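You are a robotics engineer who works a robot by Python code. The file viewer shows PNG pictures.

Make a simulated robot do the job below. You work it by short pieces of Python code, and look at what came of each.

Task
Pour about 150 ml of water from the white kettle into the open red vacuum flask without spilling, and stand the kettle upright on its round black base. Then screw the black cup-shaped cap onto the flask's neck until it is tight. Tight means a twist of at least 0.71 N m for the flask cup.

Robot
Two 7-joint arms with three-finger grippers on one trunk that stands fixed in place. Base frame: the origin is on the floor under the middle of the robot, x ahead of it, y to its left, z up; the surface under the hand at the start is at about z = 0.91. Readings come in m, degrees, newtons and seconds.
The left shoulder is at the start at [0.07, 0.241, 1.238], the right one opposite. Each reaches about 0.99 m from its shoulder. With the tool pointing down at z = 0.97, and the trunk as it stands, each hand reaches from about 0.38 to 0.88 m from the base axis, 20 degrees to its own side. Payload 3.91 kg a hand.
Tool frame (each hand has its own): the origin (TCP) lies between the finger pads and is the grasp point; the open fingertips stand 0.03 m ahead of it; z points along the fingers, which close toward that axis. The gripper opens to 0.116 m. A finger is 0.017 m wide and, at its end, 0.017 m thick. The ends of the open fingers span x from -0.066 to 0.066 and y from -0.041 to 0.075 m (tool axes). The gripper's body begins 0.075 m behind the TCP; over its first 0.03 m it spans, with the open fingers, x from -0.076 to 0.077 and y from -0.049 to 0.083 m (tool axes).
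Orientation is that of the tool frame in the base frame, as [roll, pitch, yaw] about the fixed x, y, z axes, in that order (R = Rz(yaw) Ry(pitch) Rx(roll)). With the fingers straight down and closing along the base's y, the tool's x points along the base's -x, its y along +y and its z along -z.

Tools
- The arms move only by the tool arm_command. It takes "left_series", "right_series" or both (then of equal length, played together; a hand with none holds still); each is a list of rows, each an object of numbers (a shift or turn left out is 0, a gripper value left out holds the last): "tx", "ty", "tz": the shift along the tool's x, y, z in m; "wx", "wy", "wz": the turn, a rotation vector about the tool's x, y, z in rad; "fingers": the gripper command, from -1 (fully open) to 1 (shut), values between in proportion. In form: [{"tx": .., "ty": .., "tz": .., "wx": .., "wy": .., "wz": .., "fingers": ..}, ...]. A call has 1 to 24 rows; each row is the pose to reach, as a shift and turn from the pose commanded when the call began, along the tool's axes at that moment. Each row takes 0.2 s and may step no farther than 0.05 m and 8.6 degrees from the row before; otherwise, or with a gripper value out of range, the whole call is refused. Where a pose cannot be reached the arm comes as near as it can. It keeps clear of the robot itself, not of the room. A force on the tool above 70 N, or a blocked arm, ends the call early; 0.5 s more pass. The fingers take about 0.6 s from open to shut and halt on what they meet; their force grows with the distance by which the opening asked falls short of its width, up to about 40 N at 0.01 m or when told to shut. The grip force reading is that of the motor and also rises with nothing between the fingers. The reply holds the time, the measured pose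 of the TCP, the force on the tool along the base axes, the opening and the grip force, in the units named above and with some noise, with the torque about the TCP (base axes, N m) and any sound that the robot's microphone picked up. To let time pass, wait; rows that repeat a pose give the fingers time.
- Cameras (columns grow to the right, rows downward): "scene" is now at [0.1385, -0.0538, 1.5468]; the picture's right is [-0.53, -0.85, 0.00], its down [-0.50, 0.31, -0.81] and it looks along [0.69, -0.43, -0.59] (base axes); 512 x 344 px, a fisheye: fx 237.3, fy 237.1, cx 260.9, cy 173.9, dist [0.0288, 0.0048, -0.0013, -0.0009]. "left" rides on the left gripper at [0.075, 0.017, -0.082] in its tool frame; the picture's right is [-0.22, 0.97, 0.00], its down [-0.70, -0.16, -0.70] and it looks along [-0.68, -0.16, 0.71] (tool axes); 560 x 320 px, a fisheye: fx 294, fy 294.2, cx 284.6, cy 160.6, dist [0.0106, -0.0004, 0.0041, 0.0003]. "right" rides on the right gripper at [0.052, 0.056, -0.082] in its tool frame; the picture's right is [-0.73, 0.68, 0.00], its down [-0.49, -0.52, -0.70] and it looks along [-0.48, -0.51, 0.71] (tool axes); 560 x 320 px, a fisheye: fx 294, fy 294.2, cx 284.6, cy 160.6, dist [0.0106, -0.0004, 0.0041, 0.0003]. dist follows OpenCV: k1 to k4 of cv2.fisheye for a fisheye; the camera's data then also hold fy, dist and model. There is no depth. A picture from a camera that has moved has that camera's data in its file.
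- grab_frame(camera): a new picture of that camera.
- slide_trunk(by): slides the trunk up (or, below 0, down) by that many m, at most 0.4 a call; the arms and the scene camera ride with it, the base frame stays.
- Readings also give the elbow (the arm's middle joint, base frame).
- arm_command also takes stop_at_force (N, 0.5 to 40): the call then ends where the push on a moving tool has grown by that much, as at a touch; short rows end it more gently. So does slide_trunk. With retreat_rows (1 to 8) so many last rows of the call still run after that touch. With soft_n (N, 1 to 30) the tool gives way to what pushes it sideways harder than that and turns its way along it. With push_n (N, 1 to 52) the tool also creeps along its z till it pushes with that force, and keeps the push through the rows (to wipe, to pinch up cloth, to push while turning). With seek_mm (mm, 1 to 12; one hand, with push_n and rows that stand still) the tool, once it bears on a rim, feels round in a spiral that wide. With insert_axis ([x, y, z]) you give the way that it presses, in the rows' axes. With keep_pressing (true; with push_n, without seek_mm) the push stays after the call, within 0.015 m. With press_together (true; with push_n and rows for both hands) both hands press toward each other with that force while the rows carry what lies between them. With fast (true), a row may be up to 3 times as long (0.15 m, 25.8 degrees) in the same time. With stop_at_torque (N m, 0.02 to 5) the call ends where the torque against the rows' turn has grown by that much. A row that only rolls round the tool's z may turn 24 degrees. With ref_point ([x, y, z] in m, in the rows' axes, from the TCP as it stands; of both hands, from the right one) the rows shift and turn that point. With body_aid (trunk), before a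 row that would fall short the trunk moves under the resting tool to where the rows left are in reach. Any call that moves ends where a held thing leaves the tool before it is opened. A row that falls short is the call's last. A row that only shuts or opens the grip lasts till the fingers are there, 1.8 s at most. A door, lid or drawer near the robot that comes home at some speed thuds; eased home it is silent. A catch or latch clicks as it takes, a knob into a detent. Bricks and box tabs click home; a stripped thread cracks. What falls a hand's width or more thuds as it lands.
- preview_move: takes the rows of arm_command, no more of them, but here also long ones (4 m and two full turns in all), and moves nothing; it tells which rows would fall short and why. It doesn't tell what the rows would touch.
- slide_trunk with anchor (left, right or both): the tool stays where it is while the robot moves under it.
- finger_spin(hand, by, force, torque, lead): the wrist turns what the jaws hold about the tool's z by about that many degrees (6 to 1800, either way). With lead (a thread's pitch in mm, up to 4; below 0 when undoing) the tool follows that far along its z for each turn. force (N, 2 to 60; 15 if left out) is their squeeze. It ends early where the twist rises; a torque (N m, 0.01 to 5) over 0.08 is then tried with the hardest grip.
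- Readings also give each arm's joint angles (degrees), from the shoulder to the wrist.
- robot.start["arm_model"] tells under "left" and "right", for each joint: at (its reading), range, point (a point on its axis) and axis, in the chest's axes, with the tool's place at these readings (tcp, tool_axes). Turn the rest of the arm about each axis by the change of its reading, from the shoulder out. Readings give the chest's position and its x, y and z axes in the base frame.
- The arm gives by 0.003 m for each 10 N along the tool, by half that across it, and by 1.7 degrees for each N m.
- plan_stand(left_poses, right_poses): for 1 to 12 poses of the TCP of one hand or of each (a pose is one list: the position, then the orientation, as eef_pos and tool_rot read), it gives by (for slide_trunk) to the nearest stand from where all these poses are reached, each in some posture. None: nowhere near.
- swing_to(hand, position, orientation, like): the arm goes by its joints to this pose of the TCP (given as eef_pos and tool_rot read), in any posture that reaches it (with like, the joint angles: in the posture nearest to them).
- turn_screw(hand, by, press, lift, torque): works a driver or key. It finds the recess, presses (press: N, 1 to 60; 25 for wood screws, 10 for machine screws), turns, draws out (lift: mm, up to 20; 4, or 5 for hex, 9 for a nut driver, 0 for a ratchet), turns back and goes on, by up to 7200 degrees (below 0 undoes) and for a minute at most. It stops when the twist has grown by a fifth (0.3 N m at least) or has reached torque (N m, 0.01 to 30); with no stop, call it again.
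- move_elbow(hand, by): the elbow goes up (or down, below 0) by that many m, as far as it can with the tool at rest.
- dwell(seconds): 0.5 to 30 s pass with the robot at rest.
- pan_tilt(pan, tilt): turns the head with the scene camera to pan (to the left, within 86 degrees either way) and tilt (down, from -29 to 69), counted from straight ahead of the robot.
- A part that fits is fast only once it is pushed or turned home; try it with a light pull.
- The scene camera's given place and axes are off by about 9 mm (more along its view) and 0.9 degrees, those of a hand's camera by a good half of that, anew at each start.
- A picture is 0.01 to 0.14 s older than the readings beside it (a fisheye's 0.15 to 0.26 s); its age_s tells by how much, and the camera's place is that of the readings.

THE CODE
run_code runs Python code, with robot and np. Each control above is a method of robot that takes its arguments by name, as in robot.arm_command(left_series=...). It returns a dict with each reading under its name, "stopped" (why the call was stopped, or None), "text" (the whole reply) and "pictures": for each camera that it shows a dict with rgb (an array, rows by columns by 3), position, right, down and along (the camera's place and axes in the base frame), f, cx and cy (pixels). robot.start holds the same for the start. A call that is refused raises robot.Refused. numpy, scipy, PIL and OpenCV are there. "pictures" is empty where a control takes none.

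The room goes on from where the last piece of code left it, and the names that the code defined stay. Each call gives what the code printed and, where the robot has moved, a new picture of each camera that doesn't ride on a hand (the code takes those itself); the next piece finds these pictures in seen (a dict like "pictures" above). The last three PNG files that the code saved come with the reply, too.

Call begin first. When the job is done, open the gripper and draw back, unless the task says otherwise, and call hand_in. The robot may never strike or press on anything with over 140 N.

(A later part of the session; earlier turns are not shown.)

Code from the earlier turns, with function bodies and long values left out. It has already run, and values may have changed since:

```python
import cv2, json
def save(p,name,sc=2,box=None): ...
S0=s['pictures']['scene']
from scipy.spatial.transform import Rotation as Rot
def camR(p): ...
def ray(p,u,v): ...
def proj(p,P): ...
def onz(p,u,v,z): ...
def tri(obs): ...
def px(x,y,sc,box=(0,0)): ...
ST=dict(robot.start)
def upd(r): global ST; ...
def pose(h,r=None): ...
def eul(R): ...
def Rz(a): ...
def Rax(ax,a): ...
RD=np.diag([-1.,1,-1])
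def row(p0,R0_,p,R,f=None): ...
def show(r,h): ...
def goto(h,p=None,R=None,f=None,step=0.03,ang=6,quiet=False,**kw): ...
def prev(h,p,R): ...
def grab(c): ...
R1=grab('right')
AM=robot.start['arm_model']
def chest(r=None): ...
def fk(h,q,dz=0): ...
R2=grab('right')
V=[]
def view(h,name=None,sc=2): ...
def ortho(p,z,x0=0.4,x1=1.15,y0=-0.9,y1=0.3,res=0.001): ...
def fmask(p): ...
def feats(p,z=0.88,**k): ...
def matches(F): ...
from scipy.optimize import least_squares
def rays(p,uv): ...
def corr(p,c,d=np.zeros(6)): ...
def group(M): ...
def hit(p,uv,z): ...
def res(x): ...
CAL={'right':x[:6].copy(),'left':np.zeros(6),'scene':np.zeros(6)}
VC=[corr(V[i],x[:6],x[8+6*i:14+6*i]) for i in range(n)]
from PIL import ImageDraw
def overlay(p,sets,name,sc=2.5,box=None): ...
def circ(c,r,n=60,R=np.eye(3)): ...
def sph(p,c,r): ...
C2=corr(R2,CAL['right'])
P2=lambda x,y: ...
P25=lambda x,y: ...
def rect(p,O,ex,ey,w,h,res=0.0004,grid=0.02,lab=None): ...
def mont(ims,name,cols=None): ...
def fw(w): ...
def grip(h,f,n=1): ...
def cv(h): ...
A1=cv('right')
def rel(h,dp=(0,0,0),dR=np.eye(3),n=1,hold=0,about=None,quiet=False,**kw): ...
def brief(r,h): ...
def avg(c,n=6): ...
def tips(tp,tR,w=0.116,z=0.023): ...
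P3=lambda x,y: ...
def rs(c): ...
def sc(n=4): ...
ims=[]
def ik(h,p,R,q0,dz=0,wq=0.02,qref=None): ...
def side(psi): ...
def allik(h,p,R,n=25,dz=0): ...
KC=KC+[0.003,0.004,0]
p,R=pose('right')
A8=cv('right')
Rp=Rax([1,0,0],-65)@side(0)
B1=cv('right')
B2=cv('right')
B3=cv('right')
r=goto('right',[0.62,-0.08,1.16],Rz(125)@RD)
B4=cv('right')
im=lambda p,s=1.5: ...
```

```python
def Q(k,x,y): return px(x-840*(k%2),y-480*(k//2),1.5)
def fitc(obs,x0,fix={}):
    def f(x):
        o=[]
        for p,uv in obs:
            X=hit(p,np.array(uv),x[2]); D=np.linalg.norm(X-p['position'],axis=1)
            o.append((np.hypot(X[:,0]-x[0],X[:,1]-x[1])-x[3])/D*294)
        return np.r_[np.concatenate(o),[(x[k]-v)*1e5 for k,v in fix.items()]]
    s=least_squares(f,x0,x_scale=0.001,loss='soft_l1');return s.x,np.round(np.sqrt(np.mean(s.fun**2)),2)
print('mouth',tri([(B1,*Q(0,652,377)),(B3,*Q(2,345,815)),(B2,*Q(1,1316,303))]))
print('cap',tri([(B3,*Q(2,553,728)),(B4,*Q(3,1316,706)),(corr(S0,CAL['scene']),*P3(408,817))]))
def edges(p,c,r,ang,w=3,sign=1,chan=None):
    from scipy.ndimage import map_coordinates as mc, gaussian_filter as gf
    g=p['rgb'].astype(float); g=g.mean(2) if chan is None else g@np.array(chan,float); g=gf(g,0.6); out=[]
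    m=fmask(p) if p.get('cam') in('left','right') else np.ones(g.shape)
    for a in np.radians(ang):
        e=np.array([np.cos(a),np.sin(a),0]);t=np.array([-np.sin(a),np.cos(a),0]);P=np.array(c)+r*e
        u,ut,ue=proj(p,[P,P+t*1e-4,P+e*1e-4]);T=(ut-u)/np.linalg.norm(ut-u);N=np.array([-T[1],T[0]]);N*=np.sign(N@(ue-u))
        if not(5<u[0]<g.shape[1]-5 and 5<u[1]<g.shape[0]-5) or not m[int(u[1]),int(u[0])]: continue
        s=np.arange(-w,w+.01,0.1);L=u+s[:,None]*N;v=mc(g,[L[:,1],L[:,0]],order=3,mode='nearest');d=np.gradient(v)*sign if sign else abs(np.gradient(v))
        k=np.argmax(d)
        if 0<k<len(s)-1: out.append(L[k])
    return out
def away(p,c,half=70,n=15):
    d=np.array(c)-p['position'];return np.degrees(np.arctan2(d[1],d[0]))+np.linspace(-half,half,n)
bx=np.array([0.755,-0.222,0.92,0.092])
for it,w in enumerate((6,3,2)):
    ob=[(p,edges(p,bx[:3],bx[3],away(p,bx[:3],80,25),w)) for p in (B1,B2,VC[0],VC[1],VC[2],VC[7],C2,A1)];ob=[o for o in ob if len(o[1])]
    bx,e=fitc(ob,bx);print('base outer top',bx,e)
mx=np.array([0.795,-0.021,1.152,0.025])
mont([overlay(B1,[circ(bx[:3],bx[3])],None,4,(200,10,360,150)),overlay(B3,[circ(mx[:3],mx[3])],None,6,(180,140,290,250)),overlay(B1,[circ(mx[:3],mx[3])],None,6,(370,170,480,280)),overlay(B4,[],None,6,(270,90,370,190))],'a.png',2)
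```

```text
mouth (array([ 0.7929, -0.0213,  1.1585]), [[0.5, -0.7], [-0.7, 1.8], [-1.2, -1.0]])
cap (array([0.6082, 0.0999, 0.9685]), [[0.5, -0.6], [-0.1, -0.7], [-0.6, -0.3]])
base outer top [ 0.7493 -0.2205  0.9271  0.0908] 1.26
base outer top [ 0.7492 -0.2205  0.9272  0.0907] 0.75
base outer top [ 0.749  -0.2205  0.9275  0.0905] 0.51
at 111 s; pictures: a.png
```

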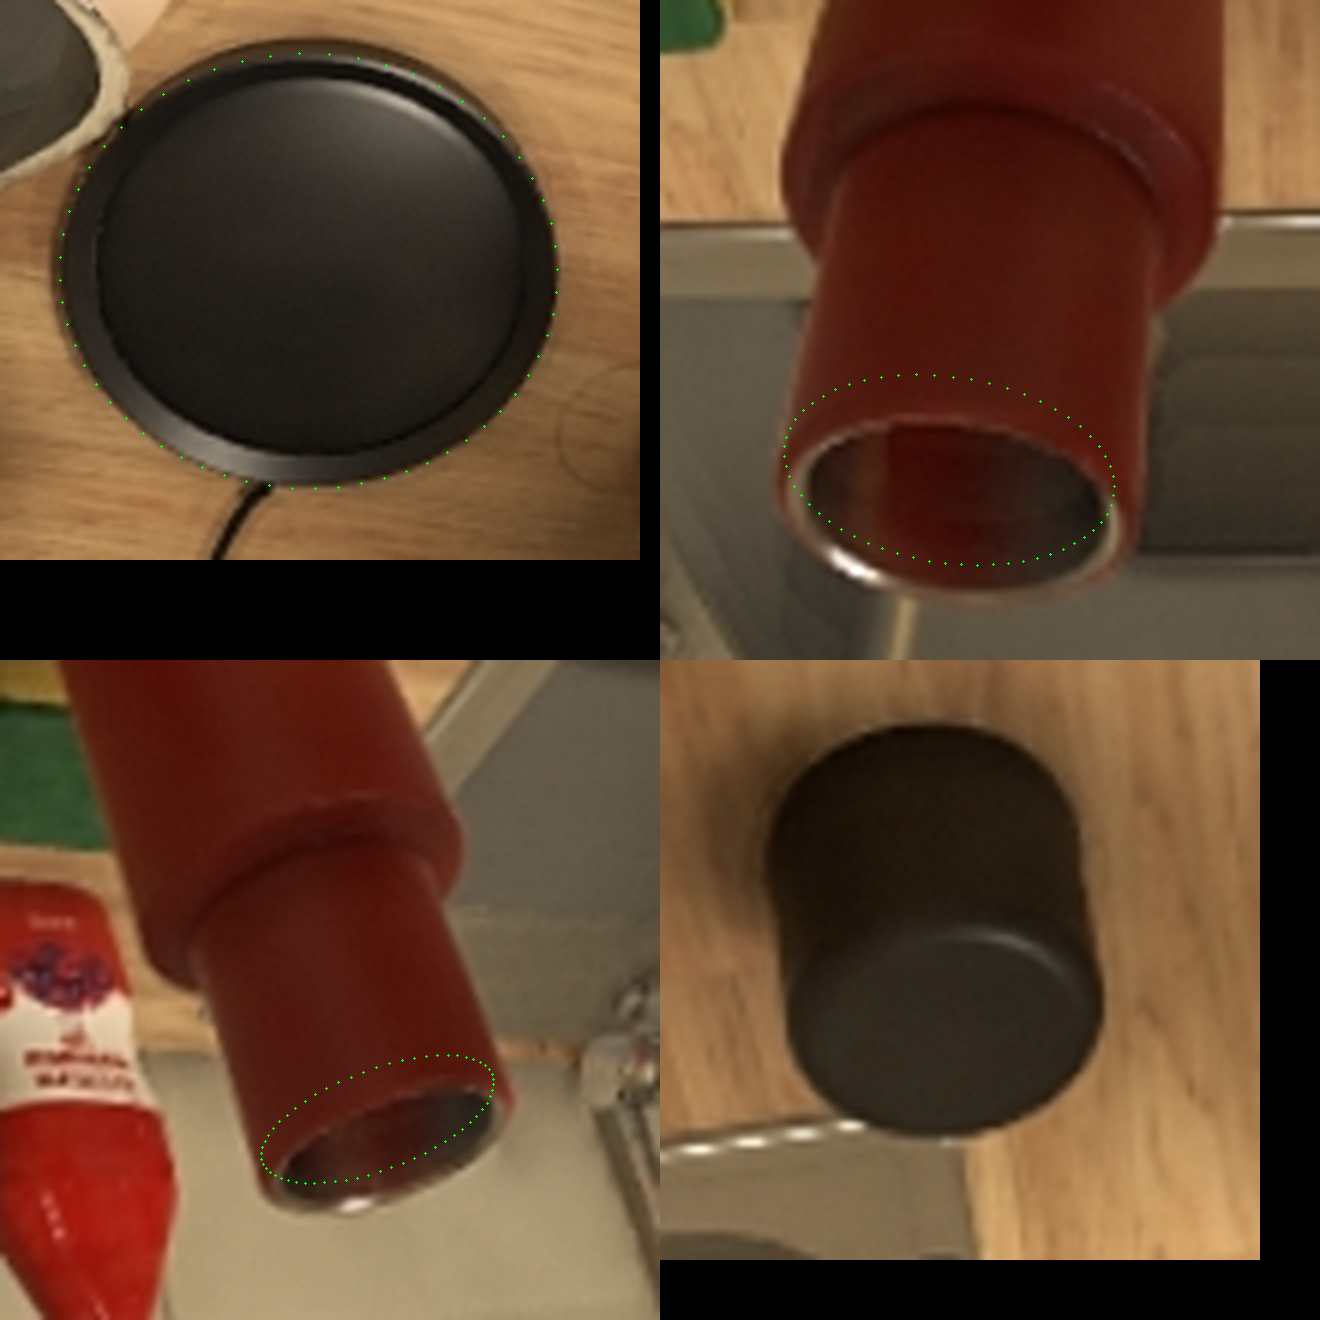

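```python
b3=lambda x,y:px(x-660,y,6,(180,140)); b1=lambda x,y:px(x,y-660,6,(370,170))
ob=[(B3,[b3(*a) for a in [(1456-660,487),(820,441),(860,423),(915,417),(990,424),(1060,449),(1105,485),(1120,525),(1100,563),(1050,584),(980,590),(910,584),(850,564),(812,530)]]),
    (B1,[b1(*a) for a in [(276,1185),(295,1150),(340,1120),(400,1095),(460,1084),(495,1090),(503,1110),(480,1150),(430,1182),(360,1203),(305,1203)]])]
mx,e=fitc(ob,[0.793,-0.021,1.158,0.024]);print('mouth steel ring',mx,e)
ob=[(B3,[b3(*a) for a in [(850,157),(890,120),(940,104),(1000,105),(1060,120),(1110,152),(1145,195)]]),(B1,[b1(*a) for a in [(198,925),(235,882),(290,852),(345,837),(385,840)]])]
print('neck foot',fitc(ob,[0.793,-0.021,1.11,0.027],{0:mx[0],1:mx[1]}))
def sil(p,c,r,zs,w=3,chan=(-1,1,0.3)):
    d=np.array(c[:2])-p['position'][:2];D=np.linalg.norm(d);a=np.degrees(np.arctan2(d[1],d[0]));b=90+np.degrees(np.arcsin(r/D));o=[]
    from scipy.ndimage import map_coordinates as mc, gaussian_filter as gf
    g=gf(p['rgb'].astype(float)@np.array(chan,float),0.6);m=fmask(p) if p.get('cam') in('left','right') else np.ones(g.shape)
    for s_ in(-1,1):
        e=np.array([np.cos(np.radians(a+s_*b)),np.sin(np.radians(a+s_*b)),0])
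        for z in zs:
            P=np.r_[c[:2],z]+r*e;u,ue=proj(p,[P,P+e*1e-4]);N=(ue-u)/np.linalg.norm(ue-u)
            if not(5<u[0]<g.shape[1]-5 and 5<u[1]<g.shape[0]-5) or not m[int(u[1]),int(u[0])]: continue
            s=np.arange(-w,w+.01,0.1);L=u+s[:,None]*N;dd=np.gradient(mc(g,[L[:,1],L[:,0]],order=3));k=np.argmax(dd)
            if 0<k<len(s)-1:o.append(L[k])
    return o
def fitcyl(ps,x,zs,chan=(0,1,0),ws=(5,3,2)):
    x=np.array(x,float)
    for w in ws:
        ob=[(p,sil(p,x[:2],x[2],zs,w,chan)) for p in ps];ob=[(p,rays(p,np.array(u))) for p,u in ob if len(u)]
        def f(x):
            o=[]
            for p,d in ob:
                v=x[:2]-p['position'][:2];o.append((abs(v[0]*d[:,1]-v[1]*d[:,0])/np.hypot(d[:,0],d[:,1])-x[2])*1000)
            return np.concatenate(o)
        s=least_squares(f,x,x_scale=0.001,loss='soft_l1',f_scale=0.5);x=s.x
    return x,round(float(np.median(abs(s.fun))),2),len(s.fun)
ps=[B1,B2,B3,B4,VC[1],VC[2],VC[8],A8]
print('neck',fitcyl(ps,[0.793,-0.021,0.027],np.linspace(1.12,1.15,6)))
print('body hi',fitcyl(ps,[0.793,-0.021,0.035],np.linspace(1.03,1.09,8)))
print('body lo',fitcyl(ps,[0.793,-0.021,0.035],np.linspace(0.93,1.0,8)))
for z in (0.915,0.935,0.955): print('cap',z,fitcyl([B1,B3,B4,VC[2],VC[3],VC[7]],[0.608,0.10,0.034],np.linspace(z-.005,z+.005,5)))
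```

```text
mouth steel ring [ 0.7928 -0.0223  1.1594  0.0239] 0.68
neck foot (array([ 0.7928, -0.0223,  1.1018,  0.0275]), np.float64(0.55))
neck (array([ 0.7933, -0.0219,  0.0267]), 0.24, 58)
body hi (array([ 0.7933, -0.0219,  0.0373]), 0.34, 112)
body lo (array([ 0.7937, -0.0219,  0.0372]), 0.28, 104)
cap 0.915 (array([0.6083, 0.1021, 0.0371]), 0.44, 50)
cap 0.935 (array([0.6082, 0.1034, 0.0353]), 0.37, 50)
cap 0.955 (array([0.6082, 0.1022, 0.0344]), 0.27, 50)
at 111 s; pictures: none, as the robot has not moved
```

```python
FX,FY,FZ=0.7932,-0.022,1.1594
goto('right',[0.60,-0.20,1.28],Rz(170)@RD)
r=upd(robot.pan_tilt(pan=-70,tilt=45));robot.dwell(seconds=0.5)
SR=sc();save(SR,'s.png',2.5)
rect(SR,[0.8,-0.2,0.906],[0,-1,0],[-1,0,0],1.0,1.1,0.00125,0.1).save('b.png')
def track(h,W,q0,dz=0,pr=True):
    q=np.array(q0,float);out=[]
    for p,R in W:
        q,e=ik(h,np.array(p),R,q,dz);out.append(q)
        if pr: print(np.round(p,3),q.round(0),'elb',fk(h,q,dz)[2][3].round(2),'err %.1f'%e)
    return out
def interp(a,b,n):
    w=Rot.from_matrix(a[1].T@b[1]).as_rotvec();return [(np.array(a[0])+(np.array(b[0])-a[0])*i/n,a[1]@Rot.from_rotvec(w*i/n).as_matrix()) for i in range(1,n+1)]
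a=pose('right');b=([0.60,-0.42,1.28],side(0));c=([0.54,-0.48,1.2],side(0));d=([0.54,-0.48,1.035],side(0));e=([0.62,-0.48,1.035],side(0))
track('right',interp(a,b,6)+interp(b,c,2)+interp(c,d,3)+interp(d,e,2),ST['right_joint angles']);
```

```text
right t 114.1 pos [0.5989, -0.1995, 1.2804] rot [-180.0, 0.3, -10.2] F [0.5, 0.2, 0.2] M [0.02, -0.02, -0.01] w 0.1154 0.1 q [124.4, 40.9, 80.0, 88.3, 68.5, 130.1, 11.2] elb [0.3179, -0.4604, 1.399]  
  >> right joints allow a turn about the tool's z of: [180.0, -180.0]
[ 0.599 -0.237  1.28 ] [124.  51.  83. 100.  62. 120.  18.] elb [ 0.29 -0.51  1.38] err 0.0
[ 0.6   -0.273  1.28 ] [123.  61.  86. 112.  55. 109.  23.] elb [ 0.25 -0.55  1.35] err 0.0
[ 0.6  -0.31  1.28] [121.  71.  87. 122.  47.  97.  28.] elb [ 0.2  -0.58  1.31] err 0.0
[ 0.6   -0.347  1.28 ] [119.  83.  86. 130.  39.  81.  34.] elb [ 0.14 -0.6   1.27] err 0.0
[ 0.6   -0.383  1.28 ] [116.  93.  82. 134.  27.  61.  43.] elb [ 0.08 -0.61  1.24] err 0.0
[ 0.6  -0.42  1.28] [117. 101.  72. 134.   6.  41.  62.] elb [ 0.04 -0.61  1.21] err 0.0
[ 0.57 -0.45  1.24] [116. 110.  69. 136.   4.  33.  64.] elb [-0.01 -0.6   1.18] err 0.0
[ 0.54 -0.48  1.2 ] [115. 119.  65. 136.   2.  24.  65.] elb [-0.06 -0.58  1.16] err 0.0
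[ 0.54  -0.48   1.145] [125. 123.  50. 135.  -7.  21.  66.] elb [-0.07 -0.56  1.12] err 0.0
[ 0.54 -0.48  1.09] [133. 129.  38. 131. -13.  16.  65.] elb [-0.07 -0.54  1.07] err 0.0
[ 0.54  -0.48   1.035] [139. 135.  29. 127. -18.  11.  64.] elb [-0.07 -0.51  1.03] err 0.0
[ 0.58  -0.48   1.035] [147. 132.  23. 122. -18.  13.  63.] elb [-0.03 -0.53  1.02] err 0.0
[ 0.62  -0.48   1.035] [156. 129.  16. 117. -18.  15.  63.] elb [ 0.01 -0.54  1.02] err 0.0
at 116 s; pictures: scene, s.png, b.png
```

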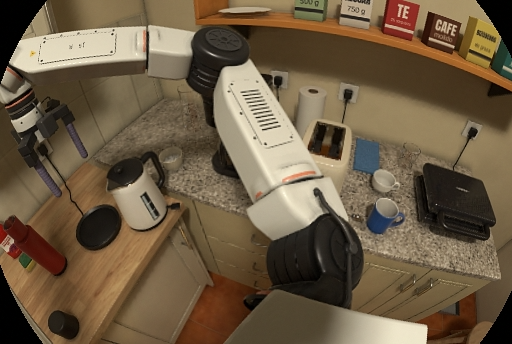

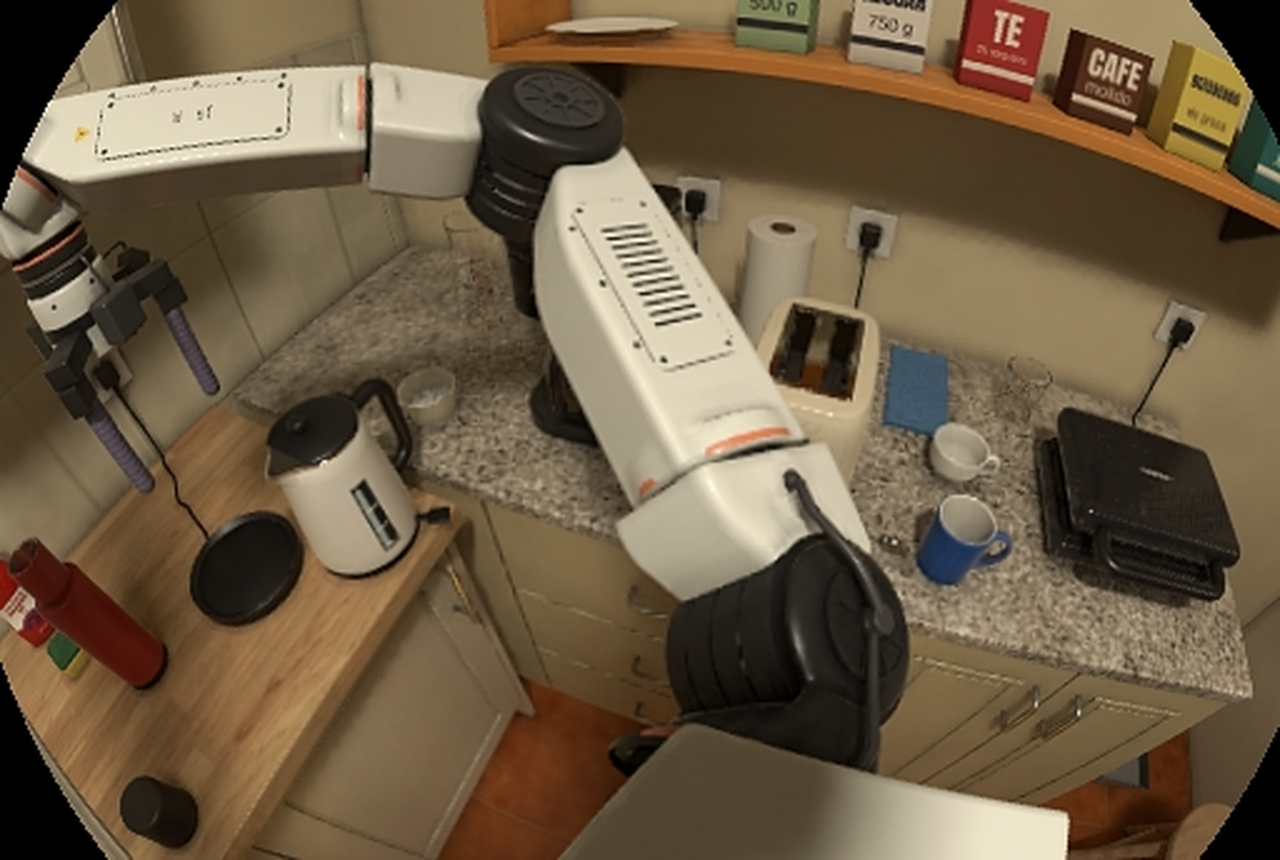

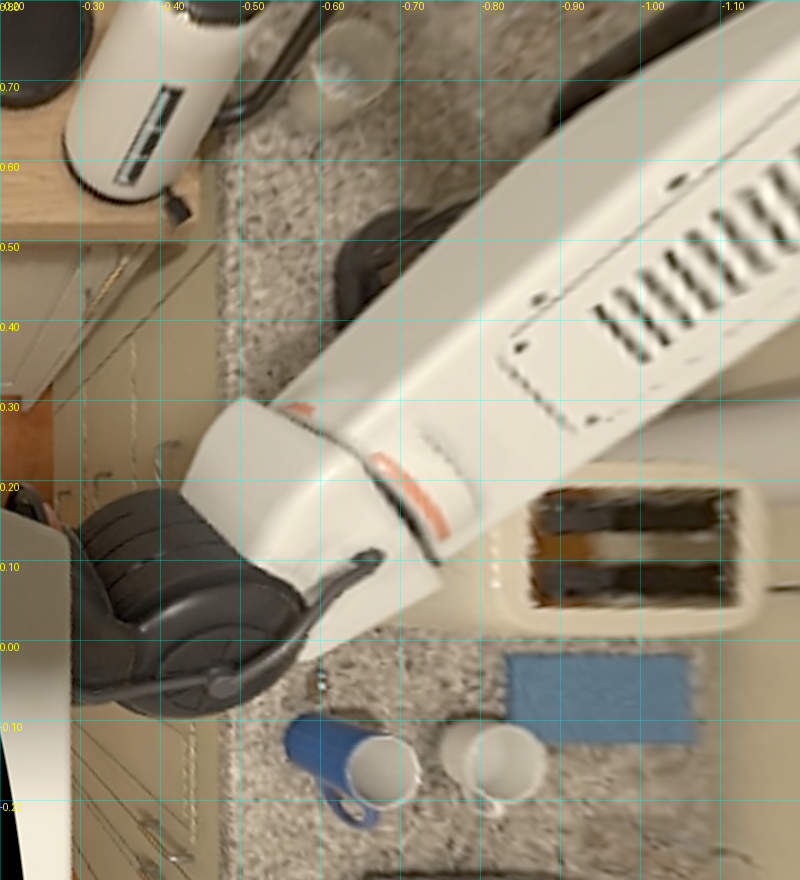

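```python
upd(robot.pan_tilt(pan=-32.3,tilt=35.6))
r=upd(robot.slide_trunk(by=0.05));show(r,'right');print(r['trunk travel left (down, up)'])
a=pose('right');b=([0.64,-0.40,1.28],side(0))
for p,R in interp(a,b,4):
    r=goto('right',p,R,f=fw(0.052))
    if r['stopped']: break
```

```text
right t 118.7 pos [0.5989, -0.1994, 1.3289] rot [-180.0, 0.3, -10.2] F [0.0, -0.4, -0.1] M [0.01, -0.05, -0.01] w 0.1154 0.0 q [124.0, 41.0, 80.6, 88.2, 67.9, 130.6, 10.9] elb [0.323, -0.4592, 1.4478]  
[-0.825, 0.015]
right t 119.8 pos [0.6089, -0.252, 1.3161] rot [-178.5, -22.6, -8.3] F [-0.5, -0.1, 0.5] M [0.03, -0.04, 0.01] w 0.0524 0.0 q [122.4, 55.0, 84.9, 106.3, 57.9, 113.0, 21.7] elb [0.271, -0.5251, 1.4125]  
  >> right joints allow a turn about the tool's z of: [190.0, -200.0]
right t 121.2 pos [0.621, -0.2967, 1.3042] rot [-176.7, -44.6, -7.3] F [0.1, -0.3, -0.8] M [0.01, 0.01, 0.03] w 0.0524 0.0 q [118.3, 69.2, 86.3, 121.2, 45.5, 93.7, 31.2] elb [0.2128, -0.5731, 1.3618]  
  >> right joints allow a turn about the tool's z of: [160.0, -210.0]
right t 122.5 pos [0.6282, -0.3532, 1.2941] rot [-175.3, -67.5, -6.9] F [0.6, -0.2, 0.3] M [0.02, -0.06, 0.0] w 0.0524 0.1 q [111.4, 84.2, 83.7, 131.3, 26.6, 68.7, 45.1] elb [0.137, -0.6027, 1.3107]  
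  >> right joints allow a turn about the tool's z of: [130.0, -220.0]
right t 123.9 pos [0.6387, -0.3986, 1.2787] rot [109.6, -89.7, 70.3] F [-0.5, -0.6, -0.5] M [0.01, 0.0, 0.04] w 0.0524 0.1 q [104.0, 93.0, 75.4, 131.2, -12.6, 44.5, 78.1] elb [0.086, -0.6127, 1.2793]  
  >> right joints allow a turn about the tool's z of: [90.0, -250.0]
at 124 s; pictures: scene
```

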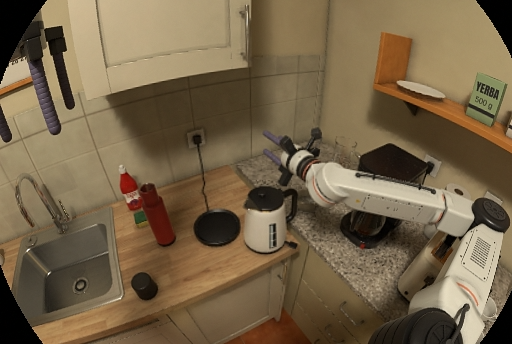

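```python
r=upd(robot.move_elbow(hand='right',by=0.15));show(r,'right')
for p in ([0.58,-0.44,1.24],[0.53,-0.47,1.19]):
    r=goto('right',p,side(0))
    if r['stopped'] or r['right_elbow'][2]<1.3: break
D1=cv('right');save(D1,'a.png')
```

```text
right t 127.9 pos [0.6393, -0.399, 1.2813] rot [89.8, -89.8, 90.1] F [0.4, -0.2, 2.2] M [0.0, 0.12, 0.0] w 0.0524 0.1 q [47.2, 93.8, 129.7, 131.2, -17.1, 44.9, 84.7] elb [0.0863, -0.6121, 1.3118]  
  >> right hand out of reach, approached as far as the arm can: row 1
right t 128.9 pos [0.5808, -0.4396, 1.2387] rot [104.0, -89.8, 76.1] F [0.2, 0.1, 0.0] M [-0.02, -0.01, 0.0] w 0.0524 0.1 q [52.2, 106.6, 113.3, 135.6, -37.9, 40.9, 108.7] elb [0.0132, -0.6044, 1.3516]  
  >> right joints allow a turn about the tool's z of: [70.0, -300.0]
right t 130.0 pos [0.5299, -0.4683, 1.1898] rot [-64.9, -89.7, -115.1] F [0.3, 0.7, 0.8] M [0.0, 0.02, 0.0] w 0.0524 0.1 q [55.1, 113.3, 98.1, 136.9, -61.6, 43.1, 126.7] elb [-0.0225, -0.5961, 1.3697]  
  >> right joints allow a turn about the tool's z of: [50.0, -320.0]
at 130 s; pictures: scene, a.png
```

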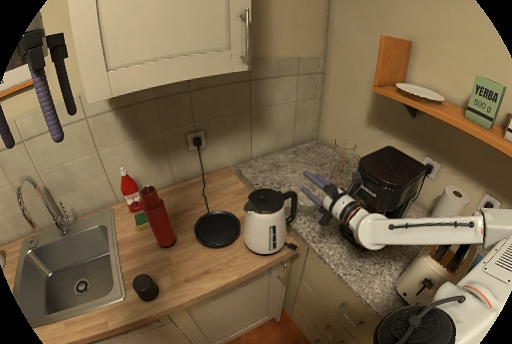

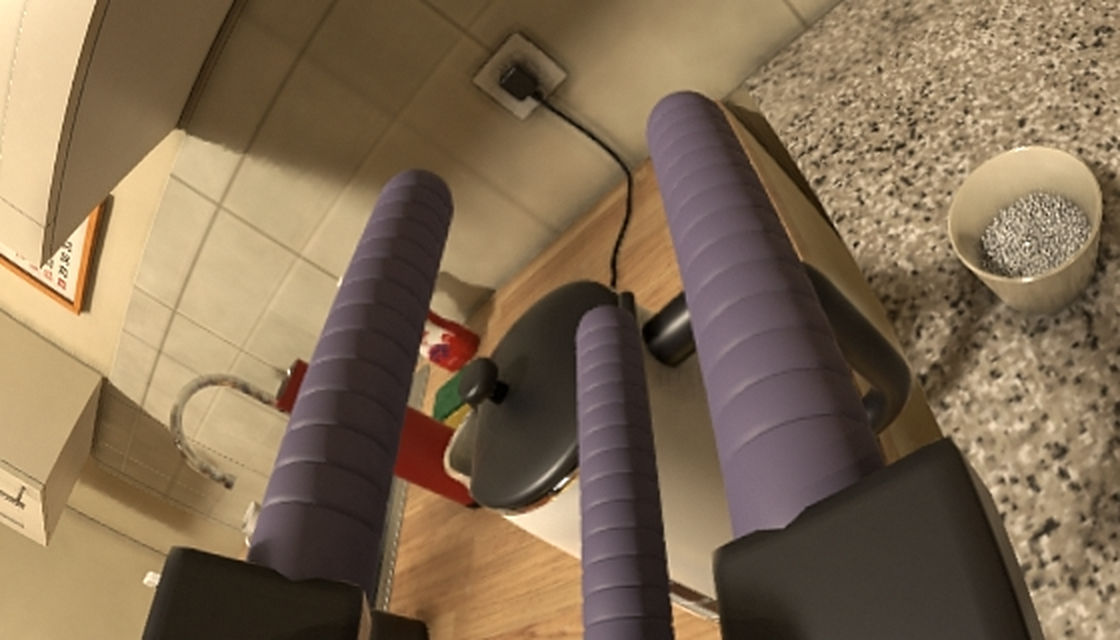

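```python
q_now=np.array(ST['right_joint angles'])
qa,e=ik('right',np.array([0.56,-0.45,1.22]),side(0),[145,55,-5,135,-70,95,130]);print(qa,e)
def famil(p,R,q0,qs):
    for q1 in qs:
        rg=np.array(AM['right']['range'],float)
        def f(q):
            P,Q_,_,_=fk('right',q); return np.r_[(P-p)*1000,np.degrees(Rot.from_matrix(Q_@R.T).as_rotvec())*3,(q[0]-q1)]
        s=least_squares(f,np.clip(q0,rg[:,0]+1,rg[:,1]-1),bounds=(rg[:,0],rg[:,1]));q0=s.x;print(q0.round(0),fk('right',q0)[2][3].round(2),round(s.cost,1))
famil(np.array([0.53,-0.48,1.035]),side(0),qa,[140,150,160,168])
famil(np.array([0.62,-0.48,1.035]),side(0),qa,[130,140,150,160,168])
W=interp(([0.56,-0.45,1.22],side(0)),([0.53,-0.48,1.035],side(0)),3)+[([0.62,-0.48,1.035],side(0))]+interp(([0.62,-0.48,1.035],side(0)),([0.70,-0.36,1.15],side(0)),3)+interp(([0.70,-0.36,1.15],side(0)),([0.793,-0.17,1.33],Rp),4)
track('right',W,qa);
for t in np.linspace(0,1,6):
    P,Q_,pts,_=fk('right',q_now+(qa-q_now)*t);print(P,Q_[:,2],pts[3],pts[5])
```

```text
[165.3704  34.9078 -32.214  135.6707 -66.4174  80.7324 150.5047] 0.01263262483467482
[140.  63. -23. 122. -86.  90. 134.] [ 0.19 -0.58  1.4 ] 0.0
[150.  71. -28. 122. -86.  80. 133.] [ 0.15 -0.6   1.37] 0.0
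[160.  76. -35. 122. -86.  75. 133.] [ 0.12 -0.6   1.36] 0.0
[168.  78. -41. 122. -86.  72. 133.] [ 0.1  -0.61  1.34] 0.0
[129.  69.   0. 112. -76.  72. 137.] [ 0.19 -0.59  1.35] 1.5
[133.  74.   0. 112. -75.  65. 136.] [ 0.16 -0.6   1.34] 48.0
[154. 110.   0. 112. -73.  31. 122.] [ 0.04 -0.59  1.17] 8.6
[160.  99. -13. 111. -76.  43. 128.] [ 0.07 -0.61  1.22] 0.0
[168.  96. -23. 111. -76.  46. 129.] [ 0.09 -0.61  1.24] 0.0
[ 0.55  -0.46   1.158] [158.  44. -32. 133. -73.  86. 143.] elb [ 0.19 -0.51  1.52] err 0.0
[ 0.54  -0.47   1.097] [151.  54. -29. 128. -80.  89. 137.] elb [ 0.19 -0.55  1.46] err 0.0
[ 0.53  -0.48   1.035] [142.  65. -24. 122. -86.  88. 134.] elb [ 0.18 -0.58  1.39] err 0.0
[ 0.62  -0.48   1.035] [127.  58.  -6. 111. -75.  83. 140.] elb [ 0.24 -0.56  1.39] err 0.0
[ 0.647 -0.44   1.073] [130.  53.  -3. 115. -67.  81. 137.] elb [ 0.26 -0.54  1.41] err 0.0
[ 0.673 -0.4    1.112] [133.  49.   1. 117. -58.  79. 135.] elb [ 0.27 -0.52  1.44] err 0.0
[ 0.7  -0.36  1.15] [135.  43.   6. 118. -49.  77. 133.] elb [ 0.28 -0.49  1.46] err 0.0
[ 0.723 -0.312  1.195] [138.  32.   7. 118. -38.  76. 120.] elb [ 0.3  -0.43  1.51] err 0.0
[ 0.746 -0.265  1.24 ] [142.  21.   9. 116. -26.  72. 109.] elb [ 0.31 -0.37  1.55] err 0.0
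[ 0.77  -0.218  1.285] [146.  10.   9. 112. -15.  66.  98.] elb [ 0.3  -0.3   1.58] err 0.0
[ 0.793 -0.17   1.33 ] [149.  -1.   9. 107.  -4.  57.  88.] elb [ 0.29 -0.23  1.6 ] err 0.0
[ 0.5249 -0.4671  1.1913] [ 1.     -0.0032  0.0048] [-0.0252 -0.594   1.3667] [ 0.2999 -0.4665  1.1903]
[ 0.5536 -0.369   1.1392] [0.9955 0.0929 0.0204] [ 0.0479 -0.6123  1.2905] [ 0.3296 -0.39    1.1346]
[ 0.5656 -0.2607  1.1125] [ 0.9677  0.2521 -0.0038] [ 0.1458 -0.6045  1.2861] [ 0.3479 -0.3175  1.1133]
[ 0.563  -0.2207  1.0952] [ 0.9359  0.3454 -0.0691] [ 0.2199 -0.5757  1.3529] [ 0.3525 -0.2985  1.1108]
[ 0.5709 -0.2907  1.1125] [ 0.9573  0.266  -0.1138] [ 0.2326 -0.5296  1.4635] [ 0.3555 -0.3506  1.1381]
[ 0.56 -0.45  1.22] [ 1.     -0.      0.0001] [ 0.1685 -0.4675  1.5736] [ 0.335 -0.45   1.22 ]
at 130 s; pictures: none, as the robot has not moved
```

```python
for p in ([0.60,-0.42,1.28],[0.68,-0.38,1.29],[0.75,-0.34,1.29]):
    r=goto('right',p,side(0))
r=upd(robot.move_elbow(hand='right',by=0.25));show(r,'right')
```

```text
right t 132.0 pos [0.6, -0.4213, 1.2808] rot [-92.2, -89.8, -88.0] F [0.0, 0.0, 0.3] M [-0.02, 0.02, -0.01] w 0.0524 0.0 q [50.7, 103.6, 123.2, 135.2, -22.6, 41.1, 96.8] elb [0.0349, -0.6069, 1.3473]  
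  >> right joints allow a turn about the tool's z of: [80.0, -280.0]
right t 133.3 pos [0.678, -0.3796, 1.2892] rot [146.4, -89.7, 34.0] F [0.0, -0.7, -0.3] M [0.0, -0.04, -0.01] w 0.0524 0.0 q [53.8, 84.4, 126.4, 126.0, -11.8, 46.7, 73.9] elb [0.1321, -0.606, 1.2784]  
  >> right joints allow a turn about the tool's z of: [100.0, -250.0]
right t 134.5 pos [0.7519, -0.3412, 1.2893] rot [62.6, -89.6, 117.4] F [-0.2, 0.1, -0.6] M [0.0, -0.02, -0.01] w 0.0524 0.1 q [59.8, 68.8, 123.5, 115.2, -11.7, 50.5, 63.6] elb [0.2179, -0.5747, 1.2343]  
  >> right joints allow a turn about the tool's z of: [120.0, -360.0]
right t 139.0 pos [0.7514, -0.3406, 1.2902] rot [56.4, -89.5, 123.7] F [0.5, -0.6, -0.4] M [0.04, -0.02, 0.02] w 0.0524 0.0 q [145.6, 51.1, 19.6, 115.1, -25.9, 54.8, 119.6] elb [0.2317, -0.5199, 1.4794]
at 139 s; pictures: scene
```

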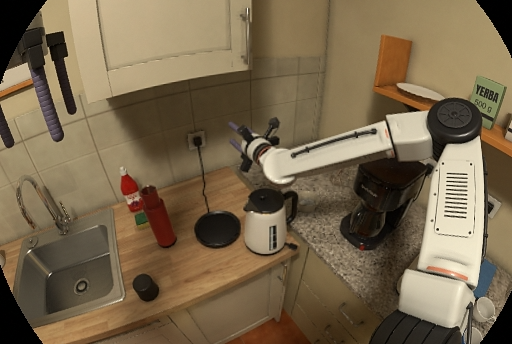

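```python
for p in ([0.68,-0.39,1.27],[0.61,-0.44,1.24],[0.55,-0.47,1.20],[0.535,-0.478,1.13]):
    r=goto('right',p,side(0))
    if r['stopped'] or r['right_elbow'][2]<1.36: break
D2=cv('right');save(D2,'a.png')
```

```text
right t 140.1 pos [0.6781, -0.3906, 1.2692] rot [-113.4, -89.6, -66.5] F [0.5, 1.3, -0.1] M [0.02, 0.0, 0.02] w 0.0524 0.0 q [162.0, 66.0, 4.0, 125.0, -31.5, 51.0, 114.8] elb [0.151, -0.5763, 1.4293]  
  >> right joints allow a turn about the tool's z of: [80.0, -210.0]
right t 141.5 pos [0.6136, -0.439, 1.2385] rot [142.8, -89.8, 36.8] F [1.3, 0.6, -0.2] M [-0.02, -0.01, 0.05] w 0.0524 0.2 q [170.0, 45.2, -23.3, 131.1, -54.9, 65.5, 143.7] elb [0.1429, -0.5109, 1.539]  
  >> right joints allow a turn about the tool's z of: [20.0, -230.0]
right t 143.2 pos [0.5491, -0.471, 1.2022] rot [-12.9, -89.5, -166.9] F [0.2, 0.6, 0.5] M [0.0, -0.06, -0.01] w 0.0524 0.1 q [164.6, 37.2, -36.2, 134.9, -72.3, 84.1, 150.0] elb [0.1703, -0.4788, 1.5637]  
  >> right joints allow a turn about the tool's z of: [20.0, -360.0]
right t 144.3 pos [0.5346, -0.4764, 1.1303] rot [97.4, -89.6, 82.6] F [-0.2, 0.8, -0.2] M [0.04, -0.01, 0.04] w 0.0524 0.0 q [153.9, 44.3, -34.6, 132.0, -79.2, 93.3, 141.9] elb [0.2052, -0.5158, 1.5117]  
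  >> right joints allow a turn about the tool's z of: [30.0, -360.0]
at 145 s; pictures: scene, a.png
```

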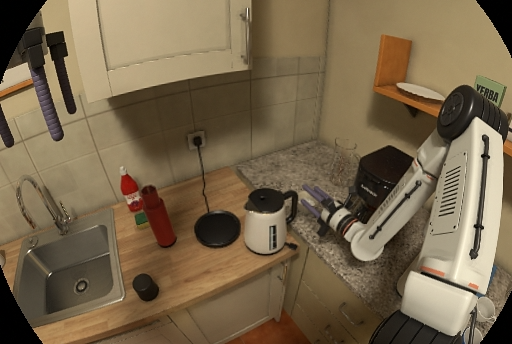

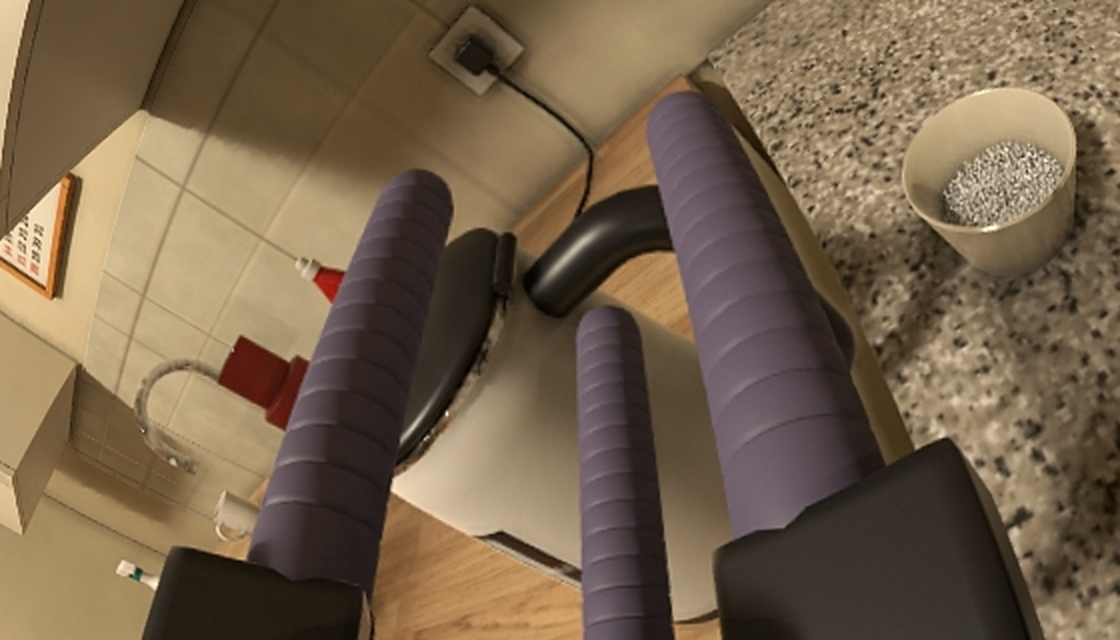

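```python
kn,e=tri([(A8,*P2(935,225)),(B1,*Q(0,192,54)),(D1,*P2(474,381))]);print('knob',kn,e)
hg,e=tri([(D2,*P2(504,264)),(A8,*P2(752,125))]);print('hinge',hg,e)
sp,e=tri([(A8,*P2(1016,224)),(B1,*Q(0,348,46))]);print('spout',sp,e)
r=goto('right',[0.535,-0.476,1.035],side(0),step=0.02)
D3=cv('right');save(D3,'a.png')
mont([rect(p,[0.619,-0.36,1.14],[0,-1,0],[0,0,-1],0.18,0.24,0.0004,0.01) for p in (D1,D2,D3)],'b.png')
```

```text
knob [ 0.6178 -0.3422  1.1308] [[0.3, 2.2], [-2.7, 2.6], [1.1, 3.7]]
hinge [ 0.6076 -0.4218  1.1147] [[-3.3, 3.2], [-4.8, 0.7]]
spout [ 0.6158 -0.2737  1.1042] [[0.0, -0.0], [-0.0, 0.0]]
right t 146.2 pos [0.5333, -0.4748, 1.0321] rot [-41.5, -89.8, -138.6] F [0.3, -0.7, 1.2] M [0.01, 0.01, 0.02] w 0.0524 0.1 q [137.3, 60.8, -22.0, 122.8, -85.5, 93.8, 132.8] elb [0.2064, -0.5725, 1.3986]  
  >> right joints allow a turn about the tool's z of: [40.0, -310.0]
at 147 s; pictures: scene, a.png, b.png
```

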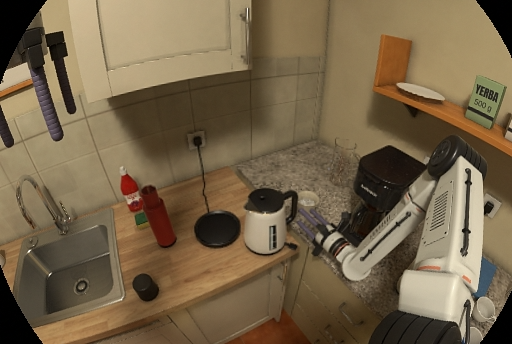

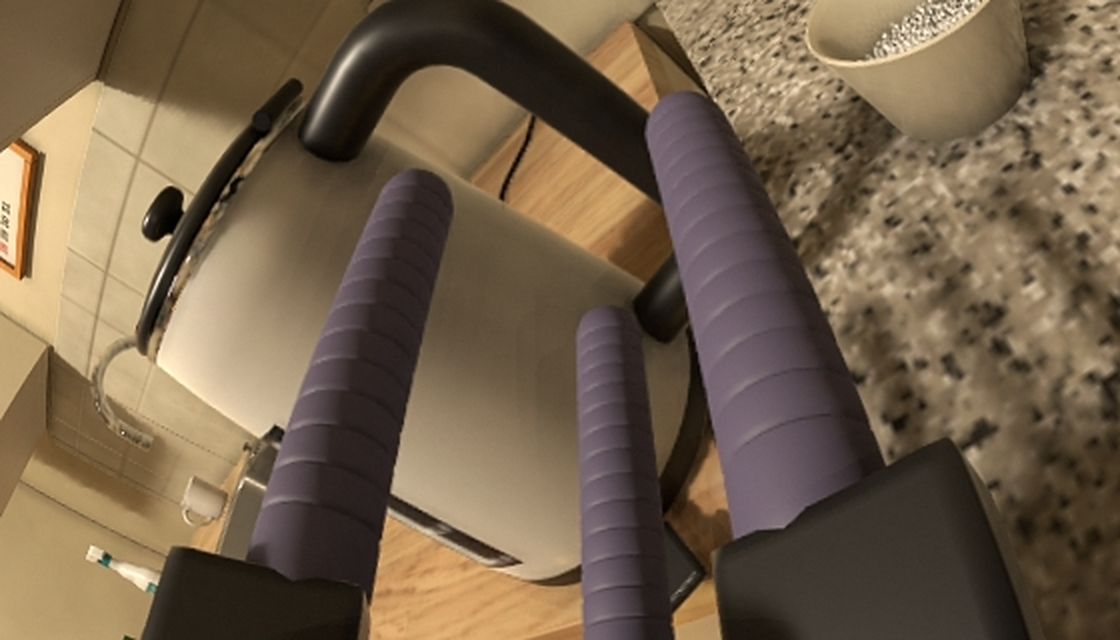

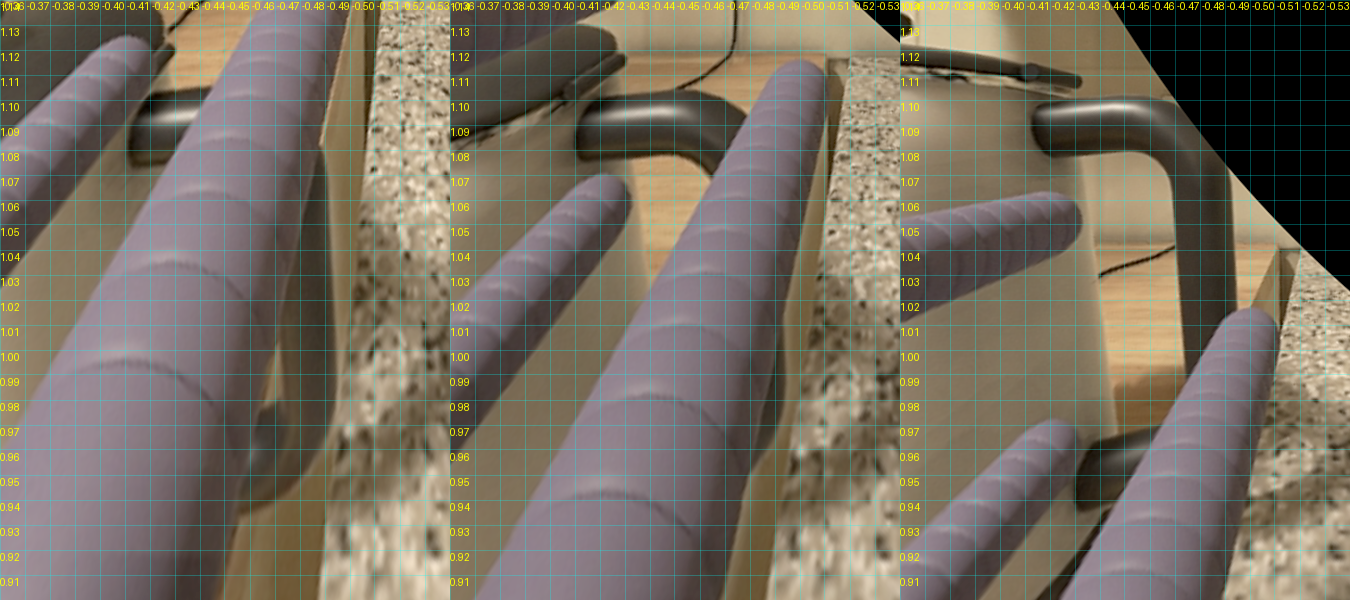

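```python
def idx(c): return int(np.argmin([np.linalg.norm(np.array(v['position'])-c['position'])+(0 if v['rgb'] is c['rgb'] else 1) for v in V]))
ids=list(range(9))+[idx(c) for c in (B1,B2,B3,A8,D1,D2,D3)]
def fmask2(p):
    m=np.full(p['rgb'].shape[:2],255,np.uint8); tp,tR=p['tool']; q=corr(p,CAL[p['cam']]); r=p['w']/2+0.0085
    for a in np.radians([90,210,330]):
        for z in np.arange(-0.075,0.026,0.003):
            rr=0.0115 if z>-0.055 else 0.02
            pl=proj(q,sph(q,tp+tR@[r*np.cos(a),r*np.sin(a),z],min(rr,0.9*np.linalg.norm(tp+tR@[r*np.cos(a),r*np.sin(a),z]-q['position']))))
            cv2.fillPoly(m,[pl.round().astype(np.int32)],0)
    return m
for i in ids: V[i]['w']=0.116
for c,w in ((A8,0.056),(D1,0.052),(D2,0.052),(D3,0.052)): V[idx(c)]['w']=w
fmask_old=fmask
def fmask(p): return fmask2(p) if 'w' in p else fmask_old(p)
def bundle(VV,c0,zs=None,fixed=()):
    F=[feats(corr(p,c0) if p['cam']==VV[-1]['cam'] else p,0.908) for p in VV]; import io,contextlib
    with contextlib.redirect_stdout(io.StringIO()): M=matches(F)
    G=group(M);G={k:v[:60] for k,v in G.items() if not(k[0] in fixed and k[1] in fixed)};n=len(VV)
    print('matches per view',[sum(len(v) for k,v in G.items() if i in k) for i in range(n)])
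    free=[i for i in range(n) if i not in fixed]
    def res(x):
        C=list(VV)
        for k,i in enumerate(free): C[i]=corr(VV[i],x[:6],x[7+6*k:13+6*k])
        e=np.concatenate([(proj(C[j],hit(C[i],v[:,:2],x[6]))-v[:,2:]).ravel() for (i,j),v in G.items()]); e=np.sign(e)*np.sqrt(np.log1p((e/0.5)**2))
        return np.r_[e,x[:3]/0.008,x[3:6]/0.004,(x[7:].reshape(-1,6)/np.r_[[0.002]*3,[0.0007]*3]).ravel(),[(x[6]-zs)*1e4] if zs else []]
    x0=np.zeros(7+6*len(free));x0[:6]=c0;x0[6]=0.908
    s=least_squares(res,x0,x_scale=0.001,max_nfev=20);x=s.x
    print(np.degrees(x[:3]),x[3:7],np.median(abs(s.fun)),np.sqrt(np.diag(np.linalg.inv(s.jac.T@s.jac)))[:7])
    C=list(VV)
    for k,i in enumerate(free): C[i]=corr(VV[i],x[:6],x[7+6*k:13+6*k])
    return x,C
x,CC=bundle([V[i] for i in ids],CAL['right'])
print(x[7:].reshape(-1,6)[-7:]*[57.3,57.3,57.3,1000,1000,1000])
```

```text
matches per view [663, 830, 534, 630, 688, 719, 405, 826, 763, 735, 689, 432, 779, 747, 654, 472]
[0.365  0.3979 0.2812] [-0.0006  0.0028 -0.0033  0.9096] 0.273443839875413 [0.0005 0.0006 0.0007 0.0002 0.0003 0.0005 0.0005]
[[-0.0298  0.0071 -0.0058 -0.5954  0.1513  1.1637]
 [ 0.0127  0.0877 -0.0352 -0.8887  0.026   0.2278]
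 [-0.0143 -0.0314  0.0001 -0.1703 -0.4333  0.9476]
 [ 0.0181  0.1383 -0.0161  0.3659 -0.0722 -1.346 ]
 [ 0.0186  0.131   0.0613  0.9593  0.9594  0.6308]
 [ 0.0351  0.0405  0.0405  0.4618  0.2829 -0.2557]
 [ 0.0157  0.0988  0.02   -1.1508  1.6423 -0.772 ]]
at 147 s; pictures: none, as the robot has not moved
```

```python
CAL['right']=x[:6].copy();ZC=x[6]
VC=CC[:9];B1,B2,B3,A8,D1,D2,D3=CC[9:]
B4=corr(V[idx(B4)],CAL['right']);C1=corr(R1,CAL['right']);C2=corr(R2,CAL['right'])
kn,e=tri([(A8,*P2(935,225)),(B1,*Q(0,192,54)),(D1,*P2(476,381)),(D3,*P2(160,212))]);print('knob',kn,e)
sp,e=tri([(A8,*P2(1016,224)),(B1,*Q(0,348,46))]);print('spout',sp,e)
ob=[(B3,[b3(*a) for a in [(1456-660,487),(820,441),(860,423),(915,417),(990,424),(1060,449),(1105,485),(1120,525),(1100,563),(1050,584),(980,590),(910,584),(850,564),(812,530)]]),
    (B1,[b1(*a) for a in [(276,1185),(295,1150),(340,1120),(400,1095),(460,1084),(495,1090),(503,1110),(480,1150),(430,1182),(360,1203),(305,1203)]])]
mx,e=fitc(ob,[0.793,-0.021,1.158,0.024]);print('mouth steel ring',mx,e)
for w in (3,2):
    ob=[(p,edges(p,bx[:3]+[0,0,0.004*(w==3)],bx[3],away(p,bx[:3],80,25),w)) for p in (B1,B2,VC[0],VC[1],VC[2],VC[7],C2)];ob=[o for o in ob if len(o[1])]
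    bx,e=fitc(ob,bx);print('base outer top',bx,e)
print('neck',fitcyl([B1,B2,B3,VC[1],VC[2],VC[8],A8],[0.793,-0.021,0.027],np.linspace(1.12,1.15,6)))
im=rect(D3,[0.6185,-0.40,1.12],[0,-1,0],[0,0,-1],0.12,0.2,0.0002,0.01);d=ImageDraw.Draw(im)
def fing(yc,zc,r,col):
    for a in np.radians([0,120,240]):
        y=yc-r*np.cos(a);z=zc+r*np.sin(a);X=(-0.40-y)/0.0002;Y=(1.12-z)/0.0002;k=0.0085/0.0002;d.ellipse([X-k,Y-k,X+k,Y+k],outline=col)
fing(-0.476,1.037,0.0345,'red');fing(-0.4745,1.037,0.026,'green')
im2=rect(VC[0],[0.66,-0.368,1.12],[1,0,0],[0,0,-1],0.12,0.2,0.0002,0.01)
mont([im,im2],'b.png')
```

```text
knob [ 0.6169 -0.3425  1.1326] [[0.0, 0.3], [-0.6, 0.1], [-0.0, -0.1], [0.1, 0.8]]
spout [ 0.6157 -0.274   1.1075] [[-0.1, 0.2], [0.1, -0.3]]
mouth steel ring [ 0.7928 -0.0221  1.1644  0.024 ] 0.89
base outer top [ 0.7489 -0.2207  0.9316  0.0906] 0.47
base outer top [ 0.7488 -0.2207  0.9317  0.0905] 0.34
neck (array([ 0.7934, -0.0213,  0.0268]), 0.21, 48)
at 147 s; pictures: b.png
```

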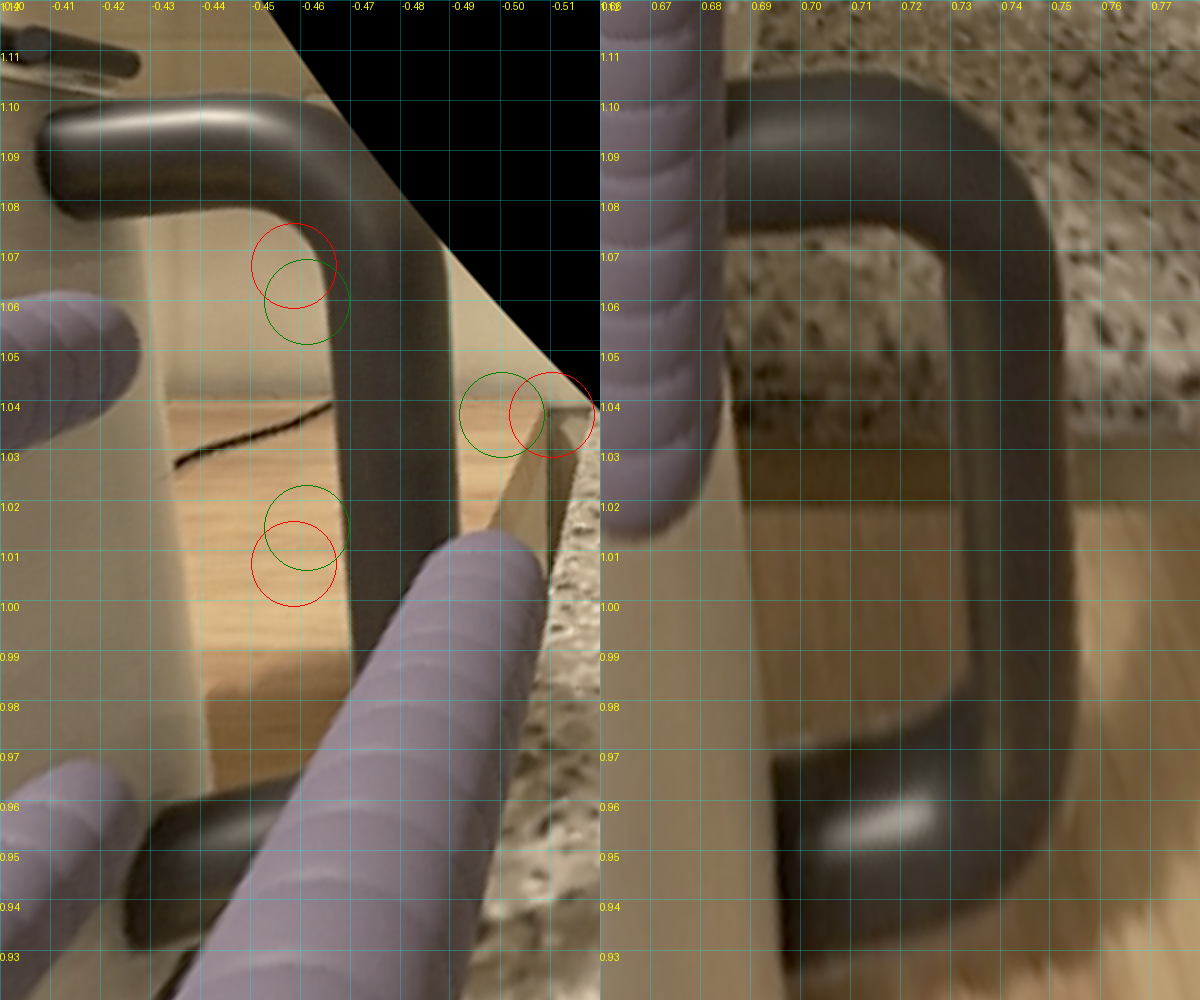

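```python
FX,FY,FZ=0.7931,-0.0217,1.164
RG=Rz(1)@Rax([1,0,0],-3)@side(0)
goto('right',[0.56,-0.471,1.032],RG,step=0.01,quiet=True);goto('right',[0.56,-0.471,1.032],RG)
r=goto('right',[0.631,-0.470,1.032],RG,step=0.01,stop_at_force=3)
if not r['stopped']:
    goto('right',[0.631,-0.4712,1.036],RG,f=fw(0.043),step=0.002)
    goto('right',[0.631,-0.4716,1.042],RG,f=fw(0.039),step=0.002)
E1=cv('right');save(E1,'a.png');save(sc(),'s.png',6,(220,160,360,270))
```

```text
right t 148.0 pos [0.5618, -0.4696, 1.0318] rot [90.0, -86.9, 91.2] F [0.3, 0.4, -0.6] M [0.01, 0.0, 0.0] w 0.0524 0.0 q [134.1, 59.6, -16.7, 120.0, -82.7, 90.3, 132.2] elb [0.2189, -0.5651, 1.3957]  
  >> right joints allow a turn about the tool's z of: [40.0, -310.0]
right t 151.3 pos [0.6304, -0.4703, 1.0341] rot [96.5, -87.3, 84.2] F [0.4, -0.5, -0.2] M [0.01, -0.02, 0.04] w 0.0524 0.0 q [126.3, 55.4, -5.3, 111.8, -74.1, 84.2, 137.4] elb [0.2574, -0.5473, 1.393]  
  >> right joints allow a turn about the tool's z of: [40.0, -360.0]
right t 152.0 pos [0.6309, -0.4718, 1.0355] rot [88.9, -87.0, 92.0] F [0.4, -0.6, 0.6] M [0.02, 0.03, -0.03] w 0.0432 0.0 q [126.3, 55.5, -5.1, 111.7, -74.3, 84.4, 137.2] elb [0.258, -0.5431, 1.3918]  
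  >> right joints allow a turn about the tool's z of: [40.0, -360.0]
right t 153.6 pos [0.632, -0.4711, 1.0412] rot [89.9, -87.3, 91.0] F [0.3, -0.1, 0.2] M [0.0, 0.01, -0.01] w 0.0392 0.0 q [127.9, 55.3, -6.1, 112.4, -73.9, 83.8, 137.3] elb [0.2544, -0.5473, 1.3962]  
  >> right joints allow a turn about the tool's z of: [40.0, -360.0]
at 154 s; pictures: scene, a.png, s.png
```

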